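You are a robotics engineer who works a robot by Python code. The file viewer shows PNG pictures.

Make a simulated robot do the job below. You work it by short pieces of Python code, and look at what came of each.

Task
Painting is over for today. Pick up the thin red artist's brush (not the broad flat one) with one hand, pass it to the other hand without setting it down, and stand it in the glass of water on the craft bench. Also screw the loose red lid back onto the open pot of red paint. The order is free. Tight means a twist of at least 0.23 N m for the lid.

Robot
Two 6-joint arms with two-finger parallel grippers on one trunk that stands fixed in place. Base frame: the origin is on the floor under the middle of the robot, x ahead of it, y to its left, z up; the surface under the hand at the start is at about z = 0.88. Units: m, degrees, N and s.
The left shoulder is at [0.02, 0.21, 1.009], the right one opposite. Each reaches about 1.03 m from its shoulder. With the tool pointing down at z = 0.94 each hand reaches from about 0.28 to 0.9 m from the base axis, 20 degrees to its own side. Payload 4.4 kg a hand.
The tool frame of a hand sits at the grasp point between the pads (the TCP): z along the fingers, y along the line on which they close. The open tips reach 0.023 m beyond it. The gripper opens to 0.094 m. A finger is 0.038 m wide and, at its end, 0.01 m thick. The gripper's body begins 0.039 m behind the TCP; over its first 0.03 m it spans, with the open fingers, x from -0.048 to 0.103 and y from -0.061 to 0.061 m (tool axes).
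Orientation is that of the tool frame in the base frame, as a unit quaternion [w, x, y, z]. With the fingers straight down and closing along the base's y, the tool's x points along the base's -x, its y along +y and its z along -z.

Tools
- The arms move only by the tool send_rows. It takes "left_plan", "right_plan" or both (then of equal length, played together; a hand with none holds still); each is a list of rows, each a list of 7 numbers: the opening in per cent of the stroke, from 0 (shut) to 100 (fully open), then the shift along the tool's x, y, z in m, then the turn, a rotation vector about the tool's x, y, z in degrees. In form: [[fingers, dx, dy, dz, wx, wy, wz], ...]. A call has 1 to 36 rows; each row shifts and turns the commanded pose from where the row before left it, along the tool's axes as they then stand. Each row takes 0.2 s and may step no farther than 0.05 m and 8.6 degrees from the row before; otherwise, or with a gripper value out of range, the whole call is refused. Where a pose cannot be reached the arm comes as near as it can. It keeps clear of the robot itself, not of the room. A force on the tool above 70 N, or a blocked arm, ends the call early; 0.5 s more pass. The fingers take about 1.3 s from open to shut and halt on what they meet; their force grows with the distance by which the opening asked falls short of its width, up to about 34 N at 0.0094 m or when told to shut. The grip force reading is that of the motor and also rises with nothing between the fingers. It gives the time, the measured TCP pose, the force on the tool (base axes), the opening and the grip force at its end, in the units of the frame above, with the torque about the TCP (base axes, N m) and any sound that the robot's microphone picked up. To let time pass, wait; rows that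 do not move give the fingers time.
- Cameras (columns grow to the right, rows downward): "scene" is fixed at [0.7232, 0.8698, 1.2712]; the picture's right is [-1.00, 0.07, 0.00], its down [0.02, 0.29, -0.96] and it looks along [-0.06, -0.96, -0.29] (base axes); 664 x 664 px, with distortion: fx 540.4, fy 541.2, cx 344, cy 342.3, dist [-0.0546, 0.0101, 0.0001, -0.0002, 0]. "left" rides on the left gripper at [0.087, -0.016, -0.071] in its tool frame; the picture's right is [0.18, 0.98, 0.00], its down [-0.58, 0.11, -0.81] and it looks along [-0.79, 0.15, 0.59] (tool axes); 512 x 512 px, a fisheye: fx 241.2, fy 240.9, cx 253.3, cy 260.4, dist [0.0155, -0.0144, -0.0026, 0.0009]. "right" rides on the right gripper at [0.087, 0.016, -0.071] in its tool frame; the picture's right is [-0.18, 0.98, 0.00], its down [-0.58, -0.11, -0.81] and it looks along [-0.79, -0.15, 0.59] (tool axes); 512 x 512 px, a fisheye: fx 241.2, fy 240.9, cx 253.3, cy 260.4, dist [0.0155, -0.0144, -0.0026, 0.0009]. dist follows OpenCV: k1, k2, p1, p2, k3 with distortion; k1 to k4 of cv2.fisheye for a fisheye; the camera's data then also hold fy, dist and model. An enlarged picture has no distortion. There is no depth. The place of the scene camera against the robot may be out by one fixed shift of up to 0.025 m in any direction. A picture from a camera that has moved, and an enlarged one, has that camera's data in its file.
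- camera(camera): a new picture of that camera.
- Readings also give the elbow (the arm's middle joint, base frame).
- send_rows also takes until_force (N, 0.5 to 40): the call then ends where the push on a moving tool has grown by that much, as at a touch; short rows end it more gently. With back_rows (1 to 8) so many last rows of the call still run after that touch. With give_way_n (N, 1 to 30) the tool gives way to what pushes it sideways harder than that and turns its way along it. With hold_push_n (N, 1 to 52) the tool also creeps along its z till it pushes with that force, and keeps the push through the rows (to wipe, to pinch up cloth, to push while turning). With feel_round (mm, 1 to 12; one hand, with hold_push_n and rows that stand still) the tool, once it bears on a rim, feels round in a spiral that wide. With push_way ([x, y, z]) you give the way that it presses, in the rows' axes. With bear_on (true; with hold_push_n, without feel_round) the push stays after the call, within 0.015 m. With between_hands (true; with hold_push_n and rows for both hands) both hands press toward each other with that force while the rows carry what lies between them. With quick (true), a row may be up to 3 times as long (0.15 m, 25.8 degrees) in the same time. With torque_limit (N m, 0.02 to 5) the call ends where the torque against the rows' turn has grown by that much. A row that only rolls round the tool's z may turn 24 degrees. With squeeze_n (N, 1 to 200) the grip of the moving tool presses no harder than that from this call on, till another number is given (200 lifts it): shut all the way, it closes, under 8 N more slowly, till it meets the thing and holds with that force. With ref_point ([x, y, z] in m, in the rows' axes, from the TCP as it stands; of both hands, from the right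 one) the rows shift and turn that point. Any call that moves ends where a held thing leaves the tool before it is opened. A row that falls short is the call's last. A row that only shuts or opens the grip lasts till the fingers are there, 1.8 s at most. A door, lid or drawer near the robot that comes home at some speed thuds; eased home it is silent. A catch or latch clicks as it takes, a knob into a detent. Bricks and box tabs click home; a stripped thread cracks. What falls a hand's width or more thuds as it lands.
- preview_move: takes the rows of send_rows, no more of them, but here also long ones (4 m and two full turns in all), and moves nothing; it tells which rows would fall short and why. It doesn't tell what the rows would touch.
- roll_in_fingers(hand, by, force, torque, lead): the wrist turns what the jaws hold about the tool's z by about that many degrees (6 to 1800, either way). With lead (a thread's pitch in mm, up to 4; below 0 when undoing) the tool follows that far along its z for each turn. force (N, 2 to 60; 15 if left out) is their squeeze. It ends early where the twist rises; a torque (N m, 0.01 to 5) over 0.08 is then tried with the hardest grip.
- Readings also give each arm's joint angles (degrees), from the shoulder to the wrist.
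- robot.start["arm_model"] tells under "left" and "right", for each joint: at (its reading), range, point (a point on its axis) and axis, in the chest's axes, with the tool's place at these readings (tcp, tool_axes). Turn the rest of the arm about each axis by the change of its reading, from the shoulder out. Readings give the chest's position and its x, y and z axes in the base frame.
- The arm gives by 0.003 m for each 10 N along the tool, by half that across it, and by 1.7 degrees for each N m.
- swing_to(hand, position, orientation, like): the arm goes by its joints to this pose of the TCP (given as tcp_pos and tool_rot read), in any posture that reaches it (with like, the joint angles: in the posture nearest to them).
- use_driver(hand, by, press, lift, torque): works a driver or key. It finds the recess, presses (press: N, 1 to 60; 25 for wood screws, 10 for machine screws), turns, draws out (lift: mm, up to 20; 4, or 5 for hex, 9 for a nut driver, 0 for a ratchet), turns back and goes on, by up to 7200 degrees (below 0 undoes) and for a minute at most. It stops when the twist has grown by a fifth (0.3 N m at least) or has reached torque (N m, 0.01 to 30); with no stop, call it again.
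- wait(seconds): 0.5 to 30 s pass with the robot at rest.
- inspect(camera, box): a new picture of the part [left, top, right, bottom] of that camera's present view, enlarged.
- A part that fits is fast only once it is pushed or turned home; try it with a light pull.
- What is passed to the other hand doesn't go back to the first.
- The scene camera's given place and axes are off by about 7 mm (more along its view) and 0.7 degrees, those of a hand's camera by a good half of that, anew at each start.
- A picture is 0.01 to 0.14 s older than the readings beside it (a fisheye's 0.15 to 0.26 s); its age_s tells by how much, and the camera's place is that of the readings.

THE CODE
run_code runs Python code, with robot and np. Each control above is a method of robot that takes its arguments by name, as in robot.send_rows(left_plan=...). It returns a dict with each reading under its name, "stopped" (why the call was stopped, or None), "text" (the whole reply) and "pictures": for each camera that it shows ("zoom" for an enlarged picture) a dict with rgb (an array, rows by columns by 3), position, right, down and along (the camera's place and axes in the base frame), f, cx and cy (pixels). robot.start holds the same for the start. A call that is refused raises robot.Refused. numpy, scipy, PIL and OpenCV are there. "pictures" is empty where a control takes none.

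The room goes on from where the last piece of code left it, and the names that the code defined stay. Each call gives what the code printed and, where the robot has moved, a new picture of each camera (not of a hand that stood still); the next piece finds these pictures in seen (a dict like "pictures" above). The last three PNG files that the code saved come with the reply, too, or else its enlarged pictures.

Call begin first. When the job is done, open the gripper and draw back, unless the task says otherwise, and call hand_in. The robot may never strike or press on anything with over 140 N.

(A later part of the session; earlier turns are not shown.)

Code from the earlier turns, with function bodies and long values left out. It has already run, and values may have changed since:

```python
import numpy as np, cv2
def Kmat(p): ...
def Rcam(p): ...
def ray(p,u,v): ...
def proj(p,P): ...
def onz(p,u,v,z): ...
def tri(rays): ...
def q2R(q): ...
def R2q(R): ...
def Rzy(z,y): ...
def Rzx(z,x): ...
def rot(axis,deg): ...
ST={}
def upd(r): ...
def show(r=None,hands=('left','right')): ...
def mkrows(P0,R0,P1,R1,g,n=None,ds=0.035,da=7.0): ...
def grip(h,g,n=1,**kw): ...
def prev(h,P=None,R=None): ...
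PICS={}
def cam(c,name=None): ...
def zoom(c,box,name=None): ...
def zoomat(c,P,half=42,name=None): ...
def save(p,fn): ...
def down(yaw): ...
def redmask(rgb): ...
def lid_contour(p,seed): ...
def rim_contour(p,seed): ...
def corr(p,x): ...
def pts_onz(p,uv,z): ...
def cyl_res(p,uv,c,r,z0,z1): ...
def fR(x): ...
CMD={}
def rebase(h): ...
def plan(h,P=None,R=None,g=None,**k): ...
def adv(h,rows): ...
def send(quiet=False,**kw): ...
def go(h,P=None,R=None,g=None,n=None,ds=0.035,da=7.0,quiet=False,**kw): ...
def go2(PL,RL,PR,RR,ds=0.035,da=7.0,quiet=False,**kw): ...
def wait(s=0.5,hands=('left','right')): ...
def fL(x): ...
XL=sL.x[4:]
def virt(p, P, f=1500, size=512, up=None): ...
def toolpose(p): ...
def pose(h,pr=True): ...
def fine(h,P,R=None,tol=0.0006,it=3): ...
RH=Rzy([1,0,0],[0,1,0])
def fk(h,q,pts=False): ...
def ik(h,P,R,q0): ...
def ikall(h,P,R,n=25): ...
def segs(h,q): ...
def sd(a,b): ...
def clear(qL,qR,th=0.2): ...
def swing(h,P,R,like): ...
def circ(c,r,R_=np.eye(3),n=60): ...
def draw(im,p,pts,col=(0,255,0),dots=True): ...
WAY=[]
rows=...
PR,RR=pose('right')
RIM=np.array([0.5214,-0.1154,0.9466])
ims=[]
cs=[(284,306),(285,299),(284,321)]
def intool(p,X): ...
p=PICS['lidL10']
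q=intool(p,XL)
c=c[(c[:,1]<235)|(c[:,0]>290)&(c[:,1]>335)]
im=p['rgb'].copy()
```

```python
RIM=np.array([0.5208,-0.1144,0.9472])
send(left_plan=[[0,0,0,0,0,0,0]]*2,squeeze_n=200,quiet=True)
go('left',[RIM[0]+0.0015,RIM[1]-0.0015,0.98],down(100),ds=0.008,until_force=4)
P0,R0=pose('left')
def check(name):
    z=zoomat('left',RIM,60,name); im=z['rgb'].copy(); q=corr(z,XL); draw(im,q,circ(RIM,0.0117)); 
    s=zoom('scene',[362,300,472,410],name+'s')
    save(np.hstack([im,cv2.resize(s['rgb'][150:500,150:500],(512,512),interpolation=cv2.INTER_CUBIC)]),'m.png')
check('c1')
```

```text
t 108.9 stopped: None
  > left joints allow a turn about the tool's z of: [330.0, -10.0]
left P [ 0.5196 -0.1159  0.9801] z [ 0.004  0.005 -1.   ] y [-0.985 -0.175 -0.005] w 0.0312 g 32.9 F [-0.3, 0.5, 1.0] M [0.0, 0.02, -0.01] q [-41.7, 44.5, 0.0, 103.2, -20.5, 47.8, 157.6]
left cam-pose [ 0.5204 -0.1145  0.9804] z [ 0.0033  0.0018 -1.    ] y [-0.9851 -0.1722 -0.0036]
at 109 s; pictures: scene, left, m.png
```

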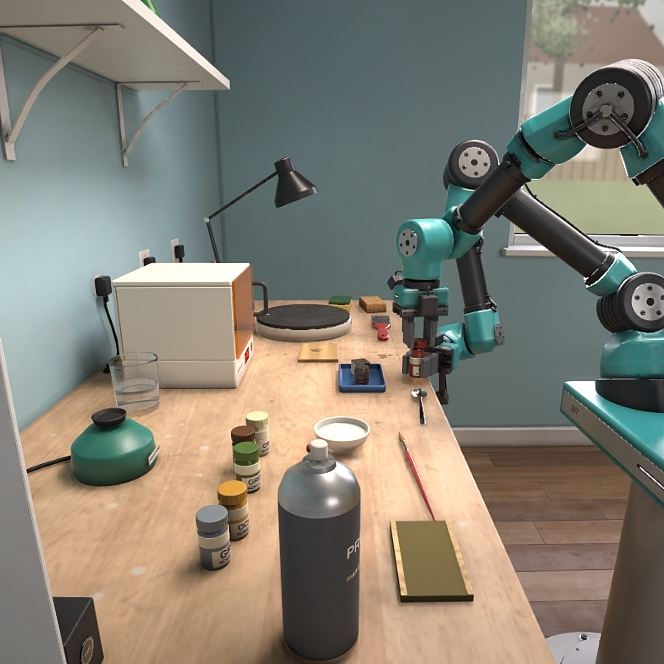

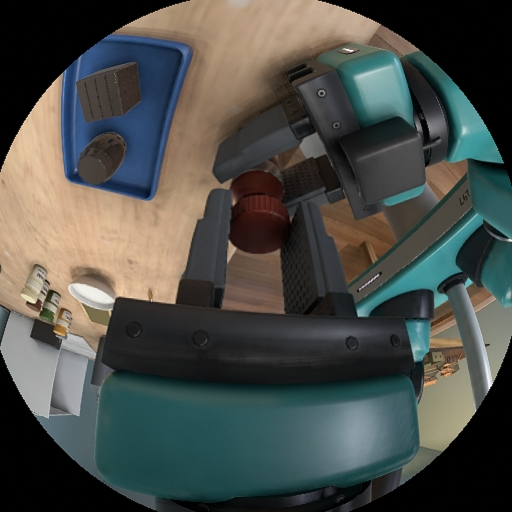

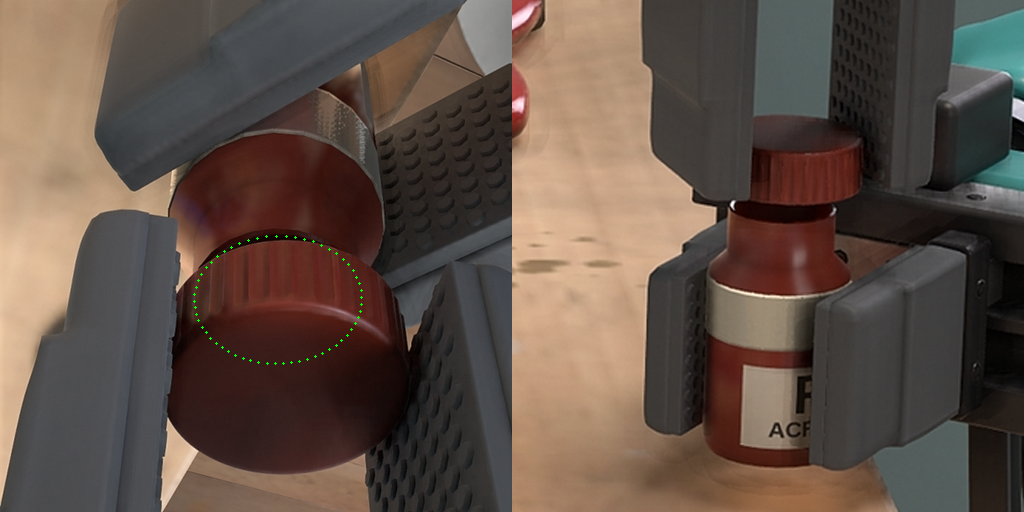

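```python
go('left',CMD['left']['P']+[0.0011,-0.0004,-0.003],ds=0.002,quiet=True)
pose('left')
r=go('left',CMD['left']['P']+[0,0,-0.016],ds=0.001,until_force=2.5)
wait(0.8)
P0,R0=pose('left'); pose('right')
check('c2')
```

```text
left cam-pose [ 0.5218 -0.115   0.9764] z [ 0.0008 -0.     -1.    ] y [-0.9849 -0.1729 -0.0007]
rebase left cmd was [ 0.5234 -0.1163  0.961 ]
t 112.6 stopped: stopped in row 12 (left hand): the force on the tool changed by as much as was asked; the commanded pose now lies on the row's line, as far along as the tool got
  > left joints allow a turn about the tool's z of: [330.0, -10.0]
  > stopped in row 12 (left hand): the force on the tool changed by as much as was asked; the commanded pose now lies on the row's line, as far along as the tool got
left P [ 0.5217 -0.1167  0.9677] z [ 0.001  0.002 -1.   ] y [-0.985 -0.175 -0.002] w 0.0312 g 32.6 F [-0.1, 0.1, -0.8] M [-0.07, 0.06, 0.0] q [-41.3, 45.4, 0.0, 103.6, -20.9, 46.5, 157.8]
left P [ 0.5217 -0.1167  0.9677] z [ 0.001  0.002 -1.   ] y [-0.985 -0.175 -0.002] w 0.0312 g 32.9 F [0.8, -1.0, 0.1] M [-0.02, 0.02, 0.02] q [-41.3, 45.4, 0.0, 103.6, -20.9, 46.5, 157.8]
right P [ 0.5155 -0.1222  0.914 ] z [0.613 0.79  0.001] y [-0.79   0.613  0.003] w 0.0307 g 32.8 F [-0.8, 0.0, -0.6] M [0.01, -0.08, -0.01] q [6.0, 43.8, 0.0, 145.0, -54.7, -79.3, -19.9]
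left cam-pose [ 0.5211 -0.1137  0.9691] z [ 0.0015 -0.002  -1.    ] y [-0.9849 -0.1732 -0.0011]
right cam-pose [ 0.5154 -0.1211  0.9107] z [0.6139 0.7894 0.001 ] y [-0.7894  0.6139  0.0054]
at 113 s; pictures: scene, right, left, m.png
```

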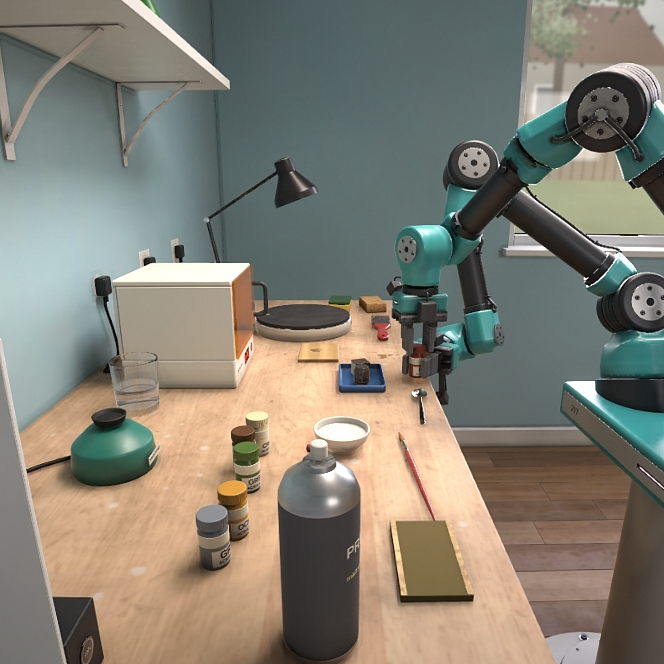

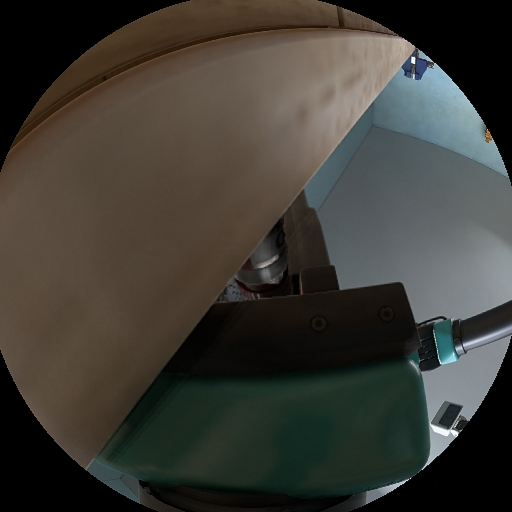

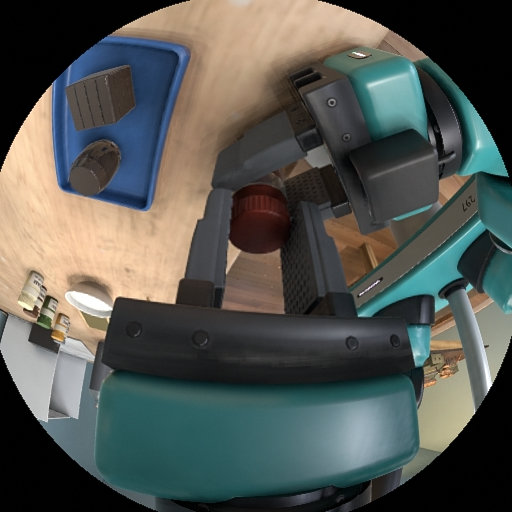

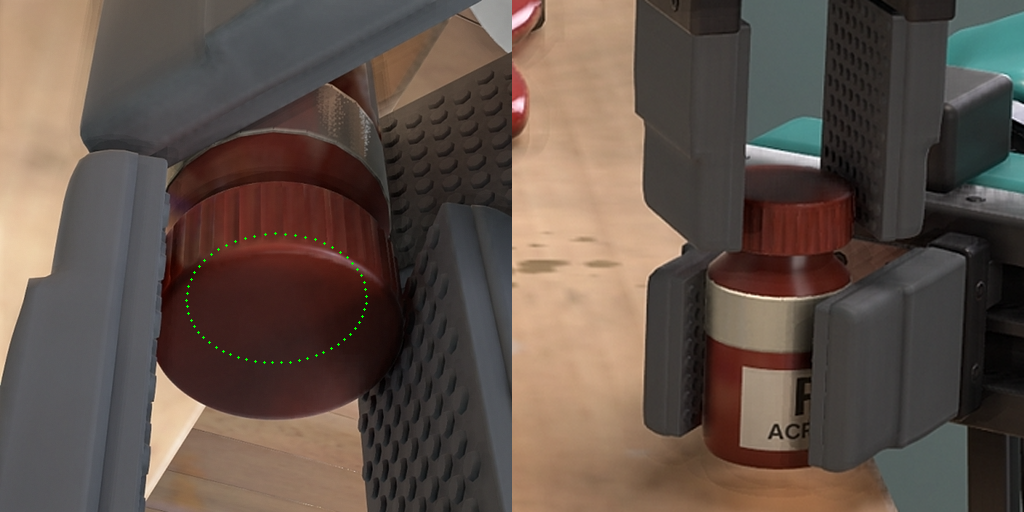

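```python
def yaw_of(R_): return np.degrees(np.arctan2(-R_[0,1],R_[1,1]))
def screw(deg,step,lim,push=3):
    n=int(round(deg/step))
    r=send(left_plan=[[0,0,0,0,0,0,step]]*n,hold_push_n=push,torque_limit=lim)
    wait(1.0)
    P0,R0=pose('left'); P1,R1=pose('right'); print('yaw',yaw_of(R0),'q7',ST['left']['q'][6],'dz',P0[2]-P1[2])
    return r
screw(100,5,0.15)
check('c3')
```

```text
rebase left cmd was [ 0.5217 -0.1167  0.9677]
t 117.8 stopped: None
  > left joints allow a turn about the tool's z of: [230.0, -110.0]
left P [ 0.5209 -0.1155  0.9669] z [ 0.004 -0.002 -1.   ] y [-0.002  1.    -0.002] w 0.0312 g 32.4 F [-0.5, -0.4, 3.7] M [0.04, 0.16, 0.04] q [-41.3, 45.4, 0.0, 103.8, -21.1, 46.1, 58.0]
left P [ 0.521  -0.1156  0.9668] z [ 0.004 -0.002 -1.   ] y [-0.002  1.    -0.002] w 0.0312 g 33.0 F [-0.1, -0.7, 3.1] M [0.0, 0.13, 0.03] q [-41.3, 45.4, 0.0, 103.8, -21.1, 46.1, 58.0]
right P [ 0.5156 -0.1229  0.912 ] z [ 0.616  0.788 -0.   ] y [-0.788  0.616  0.   ] w 0.0307 g 32.4 F [-0.1, 0.2, -4.5] M [-0.02, -0.15, -0.03] q [6.0, 43.8, 0.0, 145.0, -54.6, -79.3, -20.1]
left cam-pose [ 0.52   -0.1141  0.9667] z [ 0.0029  0.0011 -1.    ] y [-0.0024  1.      0.0011]
right cam-pose [ 0.5152 -0.1227  0.9116] z [ 0.6136  0.7896 -0.001 ] y [-0.7896  0.6136 -0.0003]
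yaw 0.13798779393970634 q7 58.0 dz 0.05503250116907488
at 119 s; pictures: scene, right, left, m.png
```

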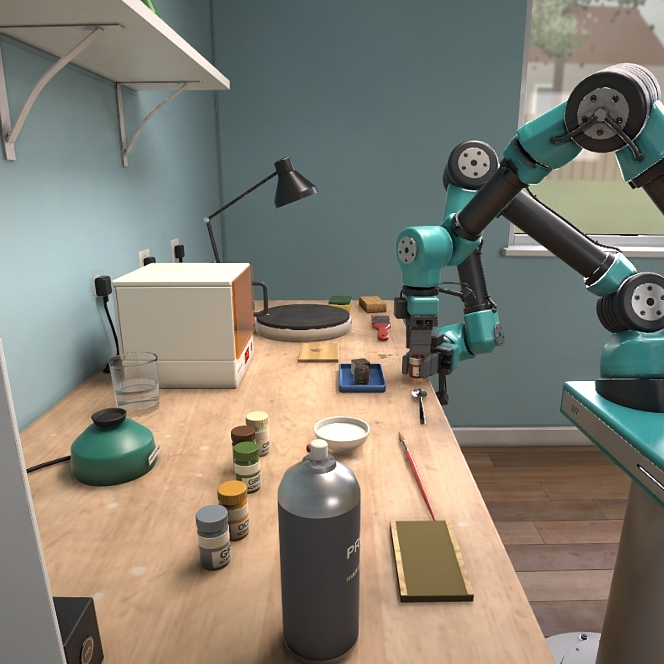

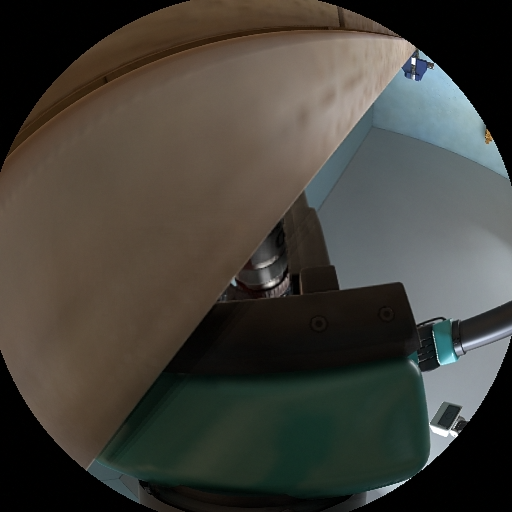

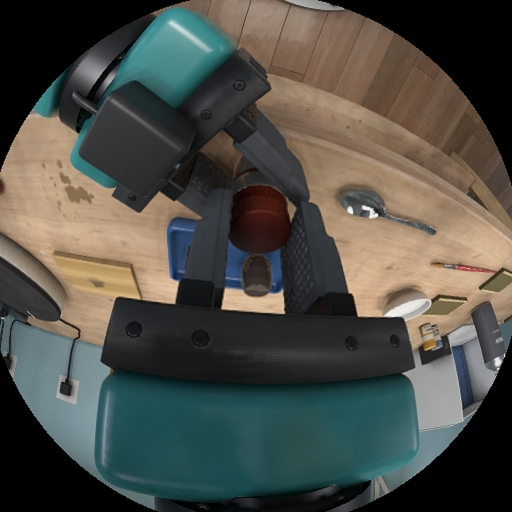

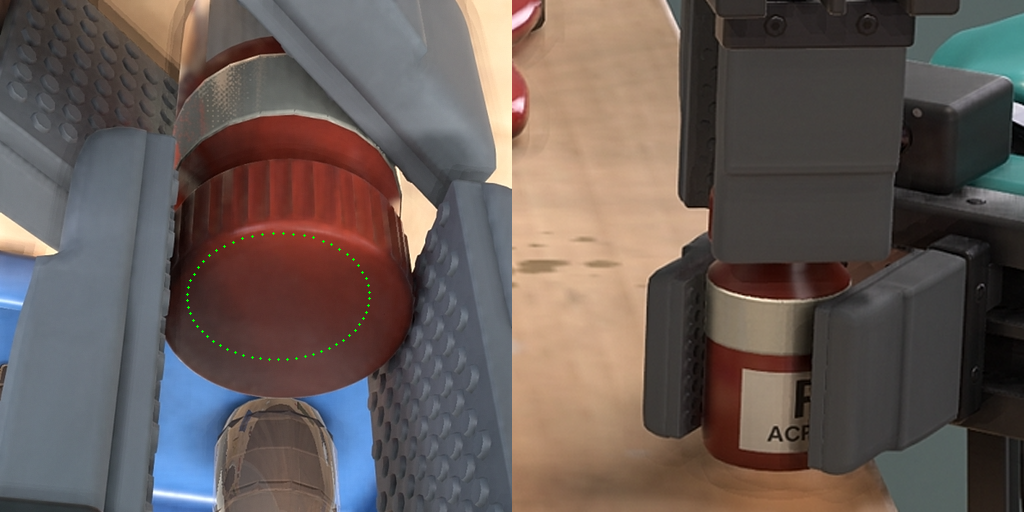

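```python
r=screw(92,4,0.15)
check('c4')
```

```text
rebase left cmd was [ 0.5209 -0.1155  0.9669]
t 124.0 stopped: None
  > left joints allow a turn about the tool's z of: [130.0, -200.0]
left P [ 0.5212 -0.1166  0.9659] z [ 0.  0. -1.] y [ 0.999 -0.037  0.   ] w 0.0312 g 33.0 F [0.0, 0.0, 3.1] M [0.03, 0.07, 0.02] q [-41.2, 45.5, 0.0, 103.8, -21.0, 46.2, -34.2]
left P [ 0.5212 -0.1166  0.966 ] z [ 0.  0. -1.] y [ 0.999 -0.037  0.   ] w 0.0312 g 33.4 F [0.5, -1.3, 2.8] M [0.04, 0.12, 0.04] q [-41.2, 45.5, 0.0, 103.8, -21.1, 46.2, -34.2]
right P [ 0.5157 -0.1229  0.912 ] z [0.613 0.79  0.   ] y [-0.79   0.613  0.   ] w 0.0307 g 33.3 F [-0.4, 0.6, -3.6] M [-0.06, -0.07, -0.05] q [6.0, 43.8, 0.0, 145.0, -54.6, -79.2, -20.0]
left cam-pose [ 0.5201 -0.1139  0.9665] z [ 0.0023 -0.0005 -1.    ] y [ 0.9993 -0.0379  0.0024]
right cam-pose [ 0.5153 -0.1226  0.9116] z [ 0.6137  0.7895 -0.0019] y [-0.7895  0.6137  0.0013]
yaw -92.17176049435274 q7 -34.2 dz 0.05482738744725213
at 125 s; pictures: scene, right, left, m.png
```

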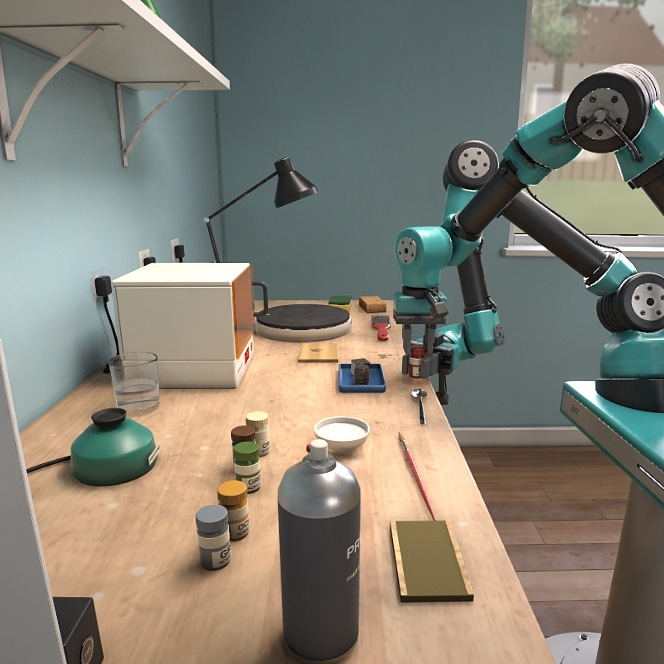

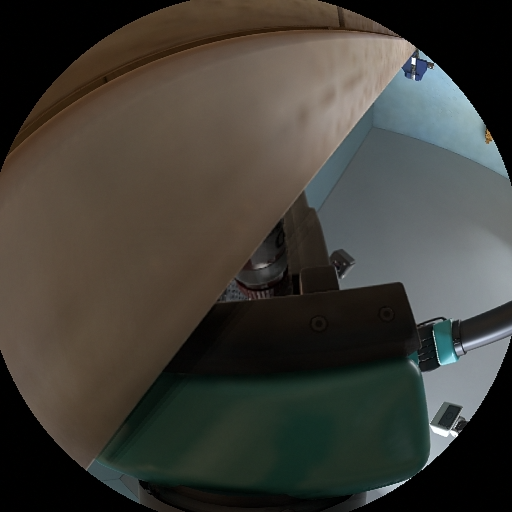

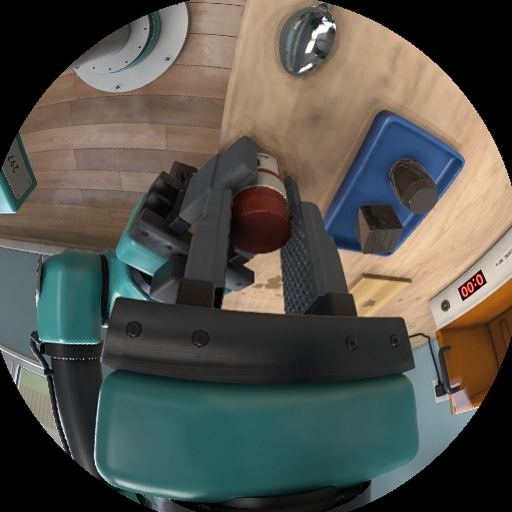

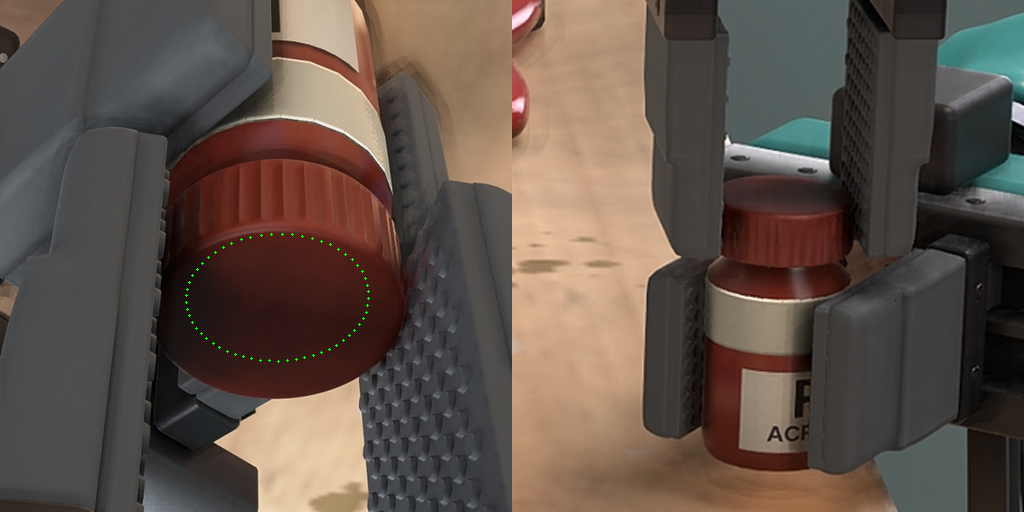

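```python
r=screw(108,3,0.15)
check('c5')
```

```text
rebase left cmd was [ 0.5212 -0.1166  0.9659]
t 129.8 stopped: stopped in row 21 (left hand): the torque grew by the amount asked; the commanded pose is now the measured one
  > left joints allow a turn about the tool's z of: [70.0, -260.0]
  > stopped in row 21 (left hand): the torque grew by the amount asked; the commanded pose is now the measured one
left P [ 0.5218 -0.1161  0.9653] z [ 0.002  0.    -1.   ] y [ 0.47  -0.883  0.   ] w 0.0312 g 33.2 F [-0.4, 0.3, 1.1] M [0.01, 0.09, -0.07] q [-41.2, 45.6, 0.0, 103.8, -21.2, 46.1, -94.0]
left P [ 0.5218 -0.1161  0.9653] z [ 0.002  0.    -1.   ] y [ 0.47  -0.883  0.   ] w 0.0312 g 33.1 F [0.4, 0.5, 0.9] M [0.02, 0.05, -0.07] q [-41.2, 45.6, 0.0, 103.8, -21.2, 46.1, -93.9]
right P [ 0.5156 -0.123   0.9119] z [0.616 0.788 0.001] y [-0.788  0.616 -0.001] w 0.0307 g 33.2 F [-0.7, -0.5, -0.4] M [-0.02, -0.05, 0.04] q [6.0, 43.8, 0.0, 145.0, -54.4, -79.4, -20.1]
left cam-pose [ 0.5212 -0.1149  0.9653] z [ 0.0028  0.001  -1.    ] y [ 0.469  -0.8832  0.0004]
right cam-pose [ 0.5149 -0.1219  0.9115] z [ 0.6163  0.7875 -0.0007] y [-0.7875  0.6163  0.0009]
yaw -152.03042441830436 q7 -93.9 dz 0.053814845645883125
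at 131 s; pictures: scene, right, left, m.png
```

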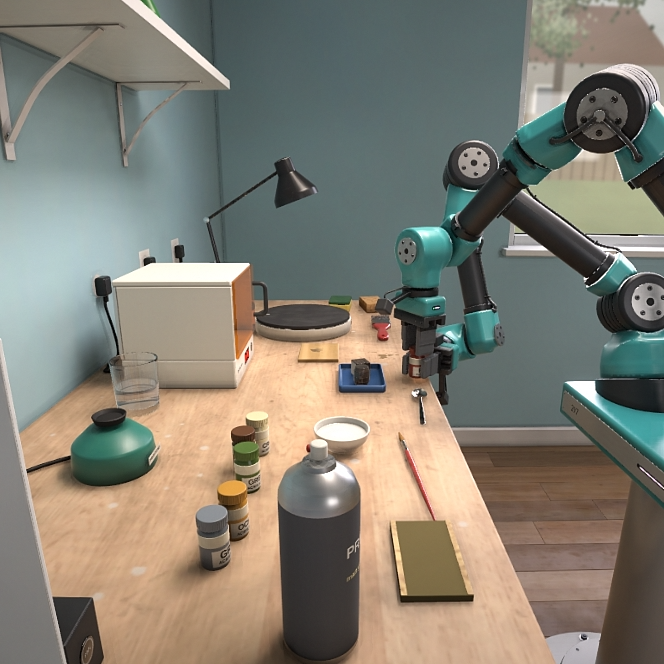

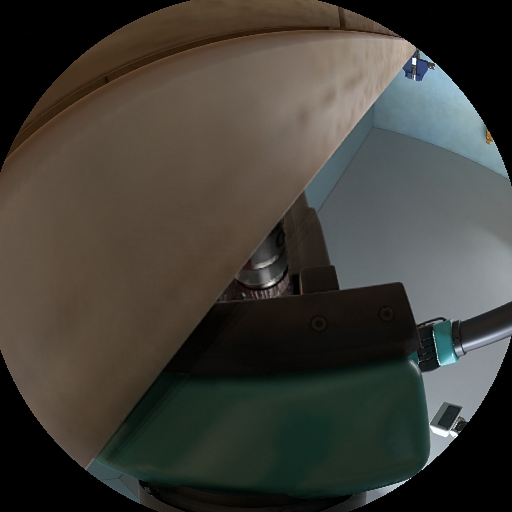

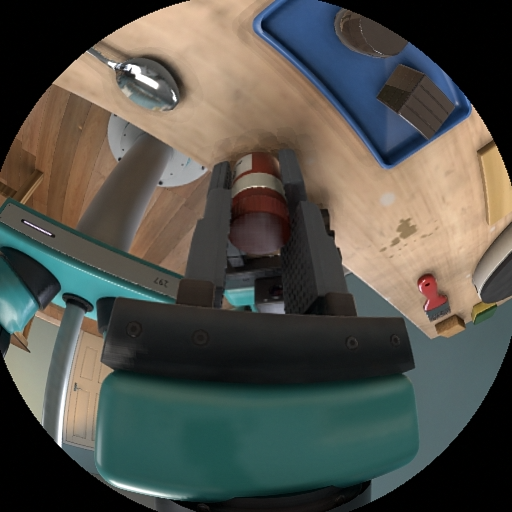

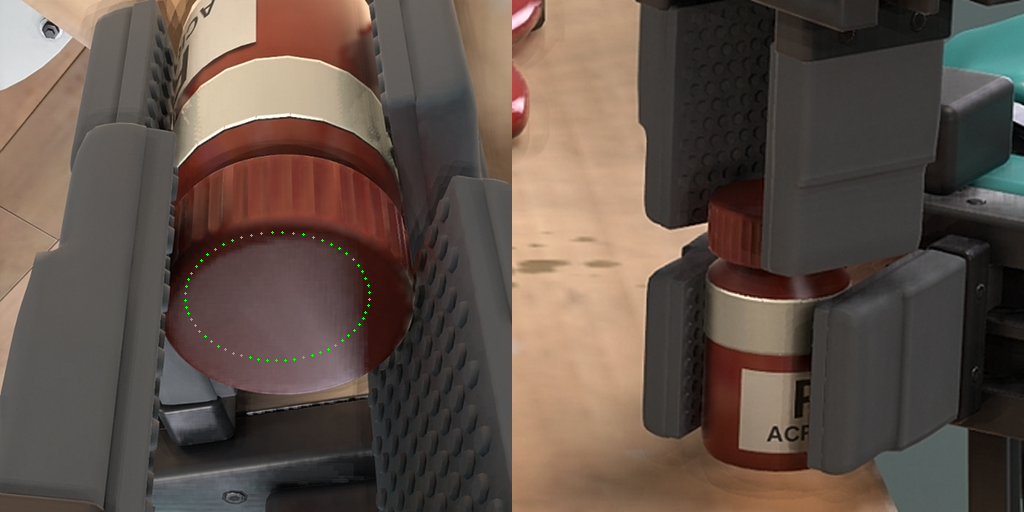

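```python
log=[]
for i in range(25):
    r=send(left_plan=[[0,0,0,0,0,0,1.0],[0,0,0,0,0,0,0]],quiet=True)
    r2=upd(robot.wait(seconds=0.6))
    mL,mR=ST['left']['M'][2],ST['right']['M'][2]
    print(i,ST['left']['q'][6],ST['left']['M'],ST['right']['M'],ST['left']['F'],[l for l in (r['text']+'\n'+r2['text']).split('\n') if 'sound' in l or 'click' in l or 'crack' in l])
    if r['stopped'] or (mL-mR)/2>0.30: break
wait(1.5)
check('c6')
```

```text
0 -94.7 [-0.01, 0.05, 0.13] [0.0, -0.02, -0.08] [0.1, -0.7, 0.2] []
1 -95.7 [-0.01, 0.0, 0.24] [-0.02, 0.02, -0.21] [0.3, -0.2, -0.2] []
2 -96.8 [-0.05, 0.01, 0.23] [-0.03, -0.06, -0.24] [0.9, -0.4, -0.2] []
3 -97.9 [-0.04, 0.01, 0.25] [-0.05, -0.05, -0.24] [1.1, 0.1, -0.3] []
4 -98.9 [-0.04, 0.01, 0.28] [0.0, 0.0, -0.26] [-0.8, -0.6, 0.5] []
5 -99.9 [0.04, -0.03, 0.27] [-0.02, -0.04, -0.29] [-0.6, -0.1, 0.1] []
6 -100.9 [0.02, 0.0, 0.32] [-0.06, 0.01, -0.27] [-0.9, -0.9, -0.4] []
7 -101.9 [-0.01, 0.03, 0.27] [-0.08, 0.04, -0.3] [-0.6, -2.7, 0.4] []
8 -102.9 [0.02, -0.02, 0.3] [-0.05, 0.01, -0.33] [0.0, -0.9, -0.4] []
left P [ 0.5224 -0.1157  0.9647] z [-0.002 -0.002 -1.   ] y [ 0.333 -0.943  0.002] w 0.0312 g 32.9 F [0.7, -1.7, 0.1] M [-0.04, 0.0, 0.32] q [-41.1, 45.6, 0.0, 103.7, -20.9, 46.1, -102.9]
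right P [ 0.5174 -0.1222  0.9124] z [ 0.617  0.787 -0.003] y [-0.787  0.617 -0.   ] w 0.0307 g 32.5 F [-0.2, 1.6, 0.4] M [-0.09, 0.07, -0.33] q [5.9, 43.8, 0.0, 145.0, -54.3, -79.2, -20.1]
at 142 s; pictures: scene, right, left, m.png
```

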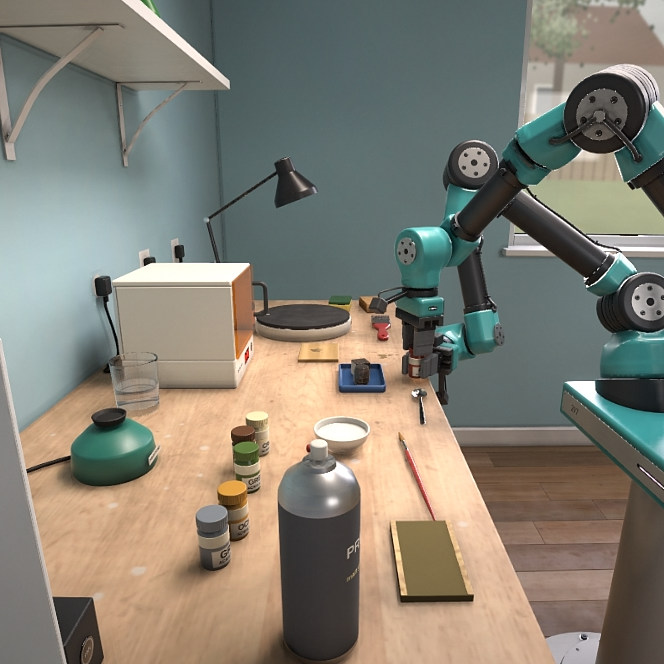

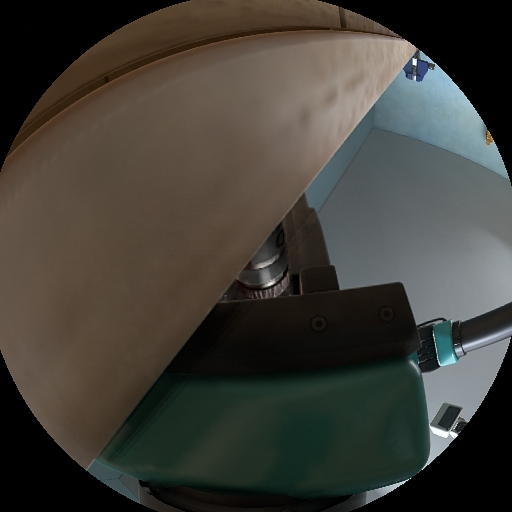

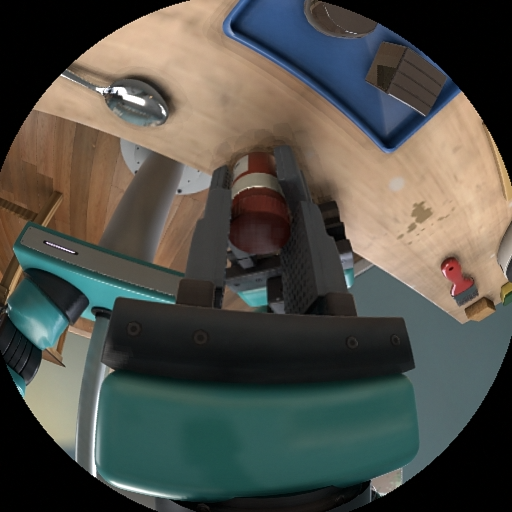

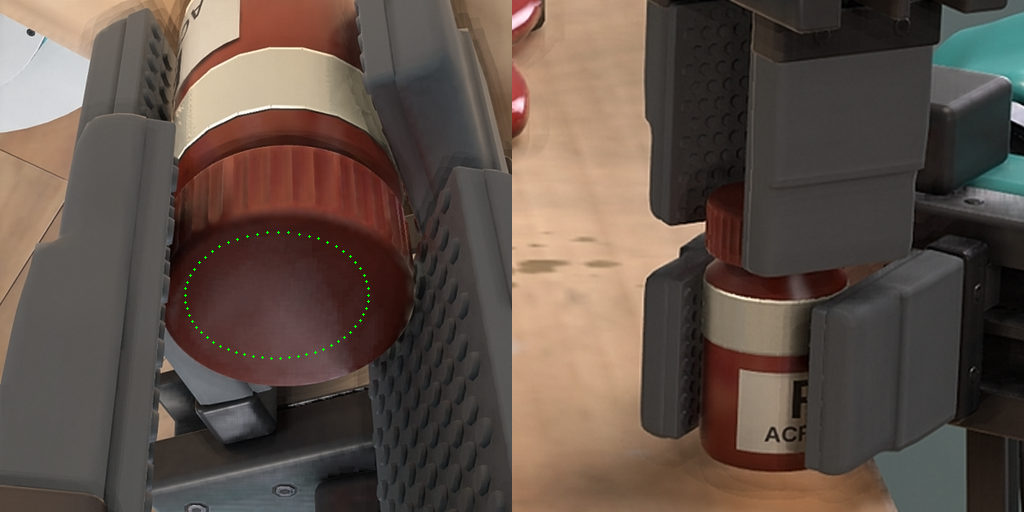

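```python
send(left_plan=[[55,0,0,0,0,0,0]])
wait(0.5)
go('left',CMD['left']['P']+[0,0,0.06],ds=0.01,until_force=6)
z=zoom('scene',[362,300,472,410],'sc6')
go('left',[0.60,0.06,1.10],down(-100),ds=0.025)
```

```text
t 143.1 stopped: None
  > left joints allow a turn about the tool's z of: [70.0, -270.0]
left P [ 0.5224 -0.1155  0.9647] z [-0.002 -0.002 -1.   ] y [ 0.333 -0.943  0.002] w 0.0509 g 0.1 F [0.2, -0.6, 0.4] M [-0.01, -0.01, -0.01] q [-41.1, 45.6, 0.0, 103.7, -20.9, 46.1, -102.9]
left P [ 0.5224 -0.1156  0.9647] z [-0.002 -0.002 -1.   ] y [ 0.333 -0.943  0.002] w 0.0509 g 0.0 F [0.5, 0.2, -0.4] M [-0.02, -0.05, -0.06] q [-41.1, 45.6, 0.0, 103.7, -20.9, 46.1, -102.9]
right P [ 0.5171 -0.1223  0.9122] z [ 0.616  0.788 -0.004] y [-0.788  0.616  0.002] w 0.0307 g 32.8 F [-0.1, 0.5, -0.6] M [-0.02, 0.0, 0.01] q [6.0, 43.8, 0.0, 145.0, -54.4, -79.3, -20.1]
t 146.5 stopped: None
  > left joints allow a turn about the tool's z of: [60.0, -270.0]
left P [ 0.5213 -0.1155  1.0243] z [-0.002 -0.002 -1.   ] y [ 0.333 -0.943  0.002] w 0.0509 g 0.1 F [0.1, -0.5, 0.5] M [0.01, 0.0, 0.01] q [-42.6, 41.6, 0.0, 100.2, -18.2, 53.4, -105.1]
t 148.8 stopped: None
  > left joints allow a turn about the tool's z of: [110.0, -230.0]
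left P [0.6004 0.0601 1.0977] z [-0.002 -0.001 -1.   ] y [ 0.986 -0.168 -0.001] w 0.0509 g 0.0 F [1.4, -0.1, 0.5] M [0.01, 0.03, 0.04] q [-28.0, 32.7, 0.0, 94.4, -19.7, 63.9, -61.3]
at 149 s; pictures: scene, right, left, 243_zoom.png
```

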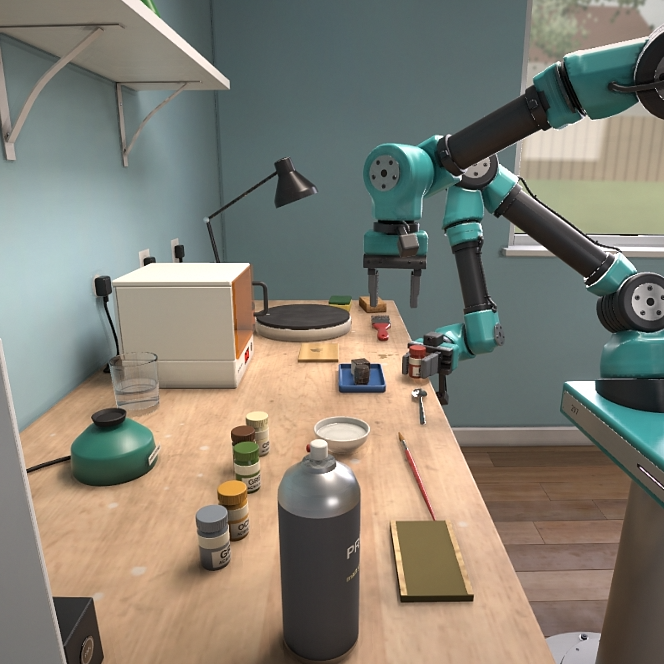

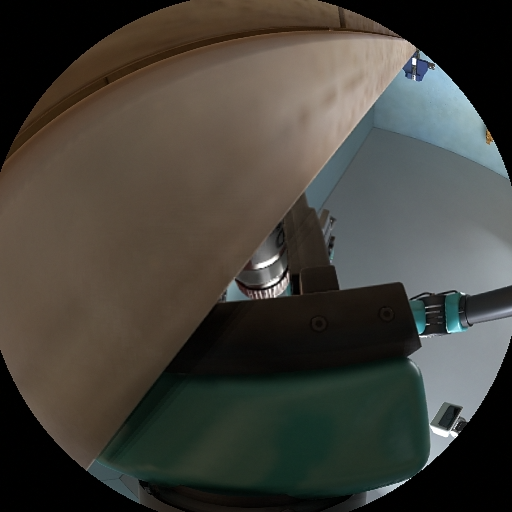

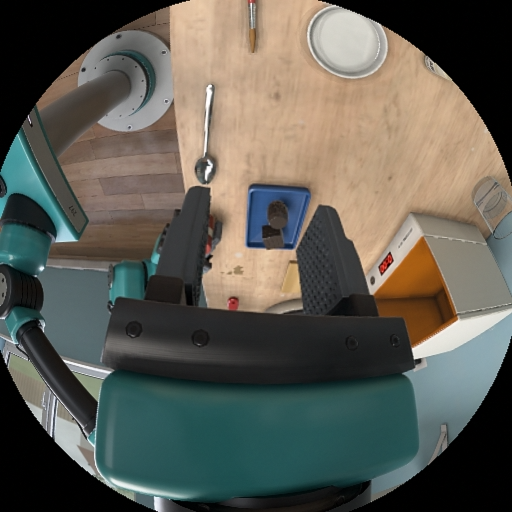

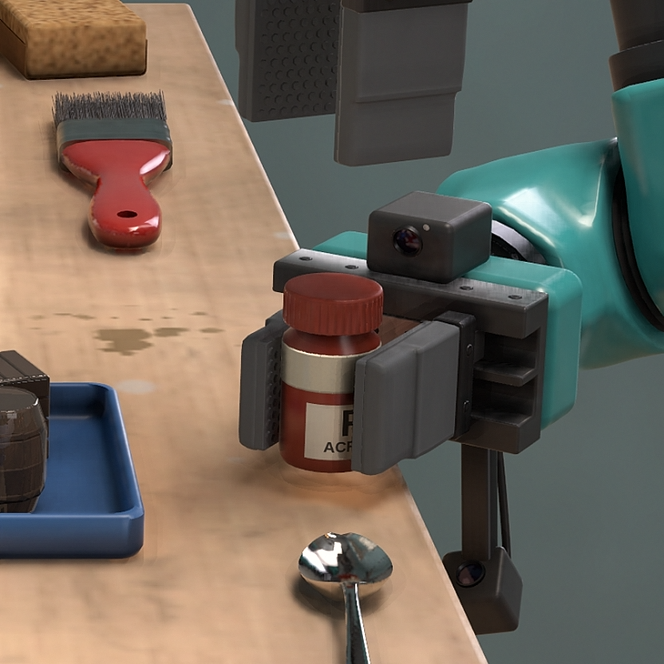

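```python
rows=[];Pc,Rc_=CMD['right']['P'],CMD['right']['R']
for Pt,Rr in WAY[-2::-1]:
    rows+=mkrows(Pc,Rc_,Pt,Rr,0,n=3); Pc,Rc_=Pt,Rr
r=send(right_plan=rows,until_force=7)
pose('right')
if not r['stopped']:
    r=go('right',CMD['right']['P']+[0,0,-0.016],RH,ds=0.001,until_force=2.5)
    wait(0.6,('right',)); pose('right')
z=zoom('scene',[360,310,470,420],'sc7')
```

```text
t 153.4 stopped: None
  > right joints allow a turn about the tool's z of: [180.0, -150.0]
right P [ 0.5166 -0.1413  0.9119] z [ 1.    -0.006 -0.001] y [ 0.006  1.    -0.   ] w 0.0307 g 32.4 F [0.4, -0.5, -0.8] M [0.02, 0.0, 0.02] q [-17.6, 53.3, 0.0, 142.8, 18.7, -105.4, -15.0]
right cam-pose [ 0.5169 -0.1421  0.9103] z [ 1.     -0.0041 -0.0028] y [ 0.0041  1.     -0.0021]
rebase right cmd was [ 0.5171 -0.142   0.897 ]
t 156.8 stopped: stopped in row 14 (right hand): the force on the tool changed by as much as was asked; the commanded pose now lies on the row's line, as far along as the tool got
  > right joints allow a turn about the tool's z of: [180.0, -150.0]
  > stopped in row 14 (right hand): the force on the tool changed by as much as was asked; the commanded pose now lies on the row's line, as far along as the tool got
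right P [ 0.5159 -0.1425  0.9015] z [ 1.    -0.004 -0.003] y [ 0.004  1.    -0.001] w 0.0307 g 33.0 F [-0.4, 0.0, 0.5] M [-0.02, -0.01, 0.01] q [-17.0, 54.8, 0.0, 142.5, 18.1, -106.6, -14.8]
right P [ 0.5159 -0.1425  0.9015] z [ 1.    -0.007 -0.003] y [ 0.007  1.    -0.001] w 0.0307 g 33.6 F [0.2, 0.0, 0.7] M [0.0, 0.01, -0.02] q [-17.0, 54.8, 0.0, 142.5, 18.1, -106.6, -14.8]
right cam-pose [ 0.5157 -0.142   0.9006] z [ 1.     -0.0048 -0.0021] y [ 0.0048  1.     -0.0022]
at 157 s; pictures: scene, right, 251_zoom.png
```

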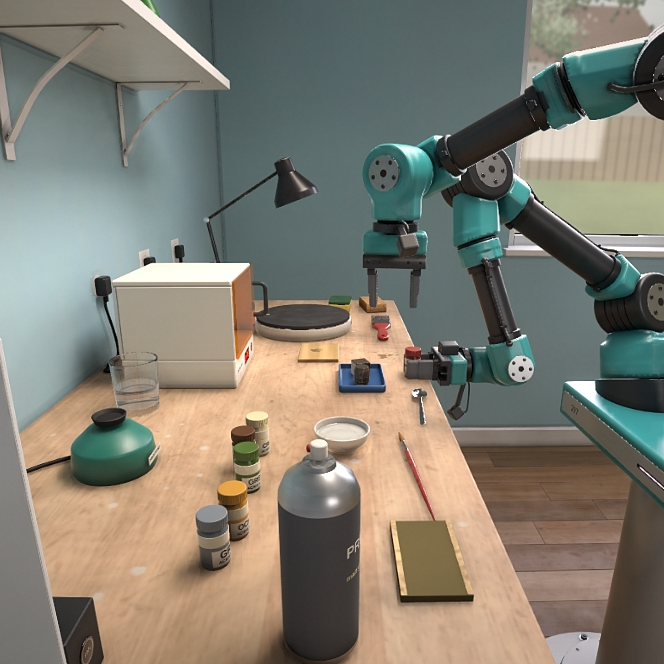

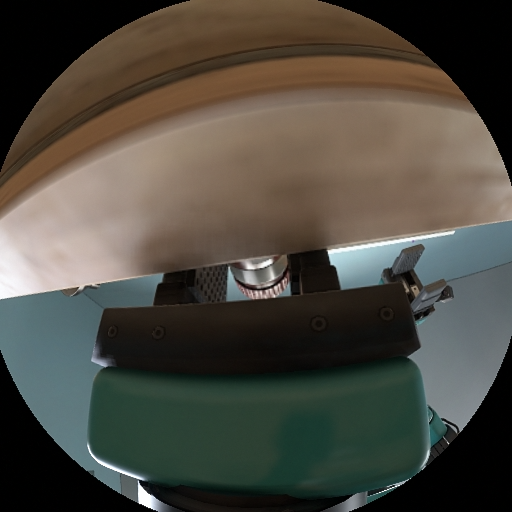

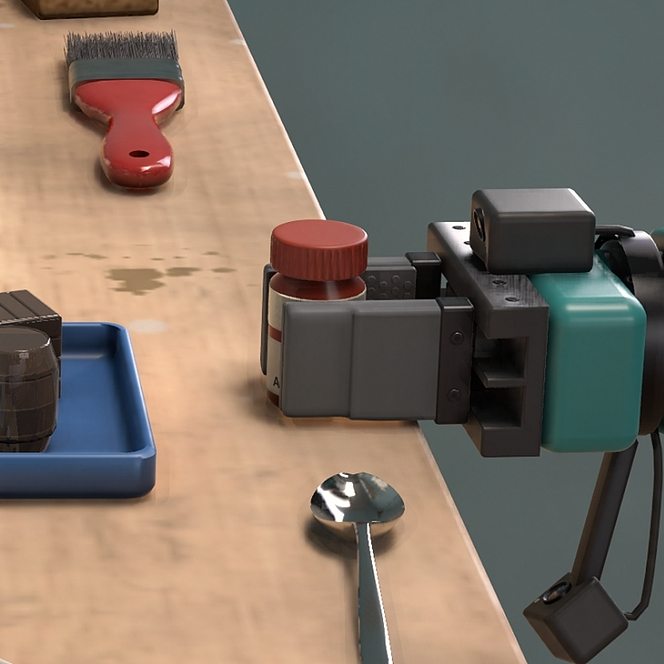

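```python
send(right_plan=[[45,0,0,0,0,0,0]],quiet=True)
send(right_plan=[[70,0,0,0,0,0,0]],quiet=True)
go('right',[0.516,-0.142,0.97],RH,ds=0.008,quiet=True)
go('right',[0.52,-0.142,1.07],RH,ds=0.02)
z=zoom('scene',[360,310,470,420],'sc8')
```

```text
t 162.4 stopped: None
  > right joints allow a turn about the tool's z of: [190.0, -140.0]
right P [ 0.5204 -0.1409  1.0701] z [1.    0.003 0.   ] y [-0.003  1.     0.   ] w 0.0655 g 0.1 F [0.0, 0.0, 0.2] M [0.0, 0.02, 0.02] q [-25.7, 27.1, 0.0, 142.2, 26.0, -80.2, -24.8]
at 162 s; pictures: scene, right, 257_zoom.png
```

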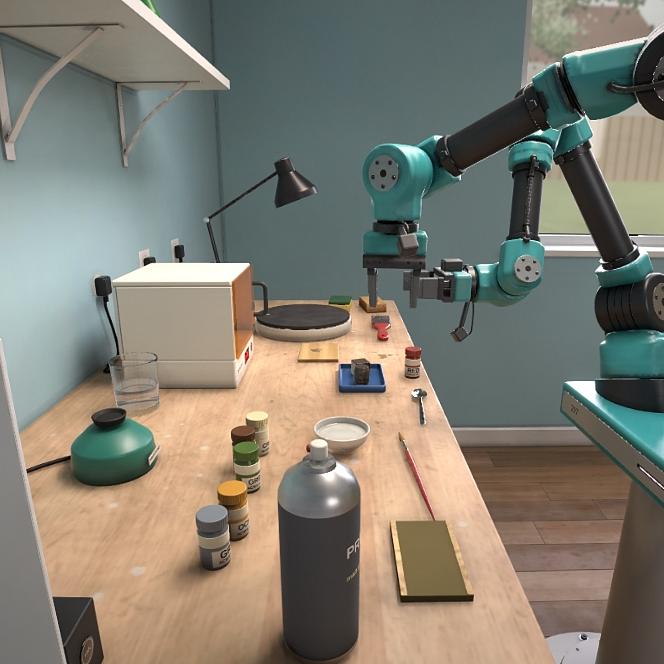

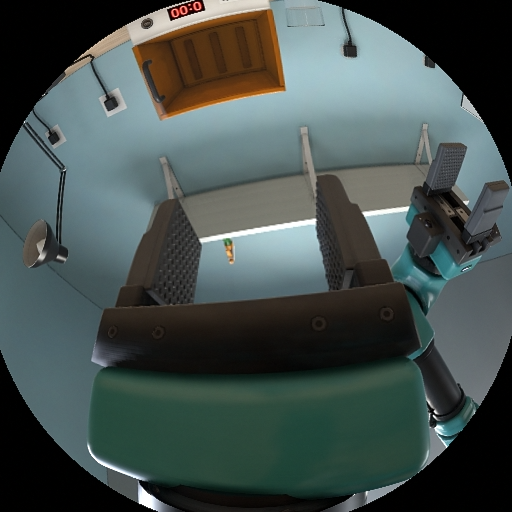

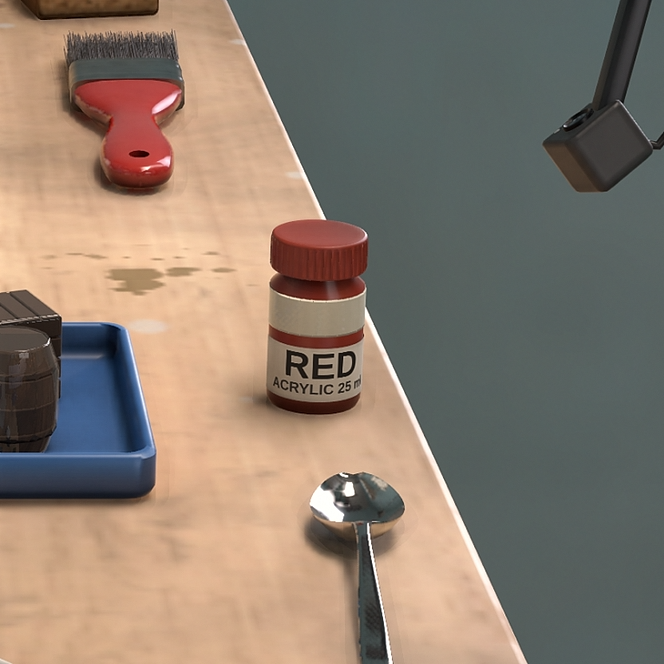

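```python
GL=np.array([1.02,-0.01,0.93])
def aim(P,T,y=(0,1,0)): return Rzy(np.array(T)-np.array(P),y)
go('left',[0.66,0.14,1.13],down(0),g=100,quiet=True)
for i,P_ in enumerate(([0.80,0.06,1.13],[0.86,0.16,1.16])):
    R_=aim(P_,GL+[-0.04,0,-0.06]); q,e=ik('left',np.array(P_),R_,ST['left']['q']); print(q.round(0),e)
    prev('left',P_,R_)
```

```text
[-21.  42.   0.  76. -28.  34.  31.] 2.4138922068826325e-13
every row is in reach
[-10.  57.   0.  28.   6.  74.   0.] 5.560271979394437e-13
every row is in reach
at 166 s; pictures: scene, right, left
```

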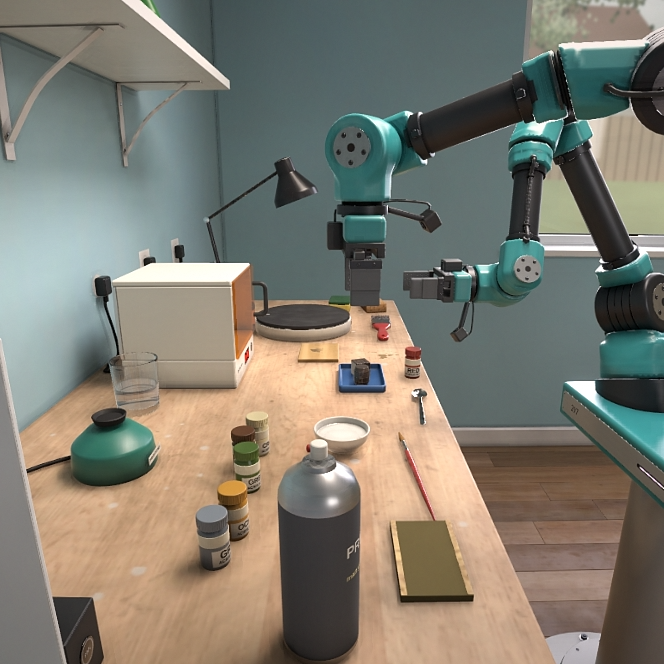

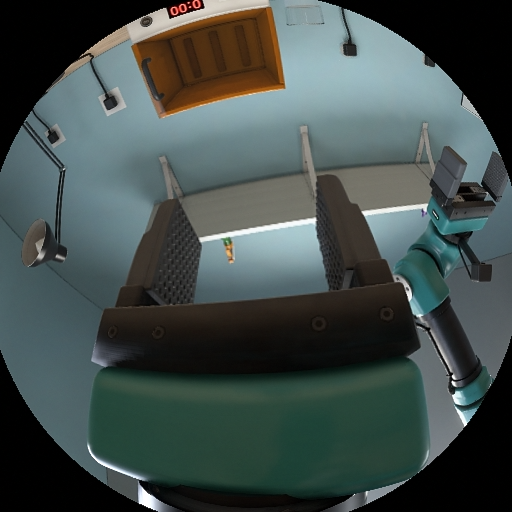

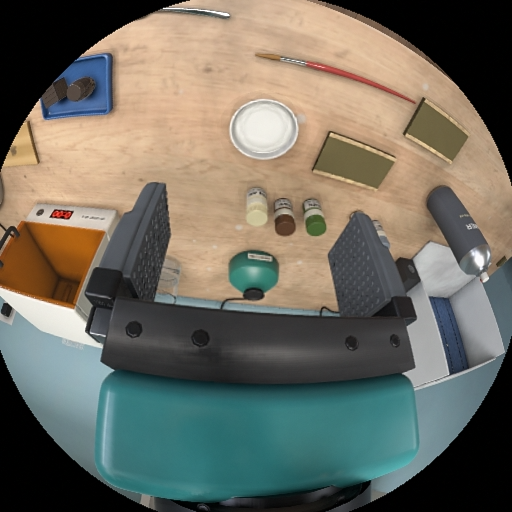

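```python
ims=[]
for i,P_ in enumerate(([0.80,0.06,1.13],[0.86,0.16,1.16])):
    go('left',P_,aim(P_,GL+[-0.04,0,-0.06]),ds=0.025,da=5)
    upd(robot.wait(seconds=0.5))
    z=zoomat('left',GL,55,f'glL{i}'); ims.append(z['rgb'])
z=zoom('scene',[80,325,190,435],'glS'); ims.append(z['rgb'][76:588,76:588])
save(np.hstack(ims),'m.png')
```

```text
t 168.0 stopped: None
  > left joints allow a turn about the tool's z of: [200.0, -140.0]
left P [0.8009 0.0601 1.1298] z [ 0.558 -0.21  -0.803] y [ 0.112  0.978 -0.178] w 0.0935 g 0.2 F [1.0, 1.0, 0.4] M [0.01, 0.02, 0.07] q [-21.0, 42.3, 0.0, 76.1, -29.0, 34.3, 31.7]
t 169.9 stopped: None
  > left joints allow a turn about the tool's z of: [170.0, -170.0]
left P [0.8601 0.1612 1.161 ] z [ 0.339 -0.476 -0.812] y [ 0.179  0.88  -0.441] w 0.0935 g 0.1 F [0.5, -0.8, -0.3] M [0.0, -0.03, 0.04] q [-10.1, 56.7, 0.0, 28.0, 6.5, 73.9, 0.3]
at 170 s; pictures: scene, right, left, m.png
```

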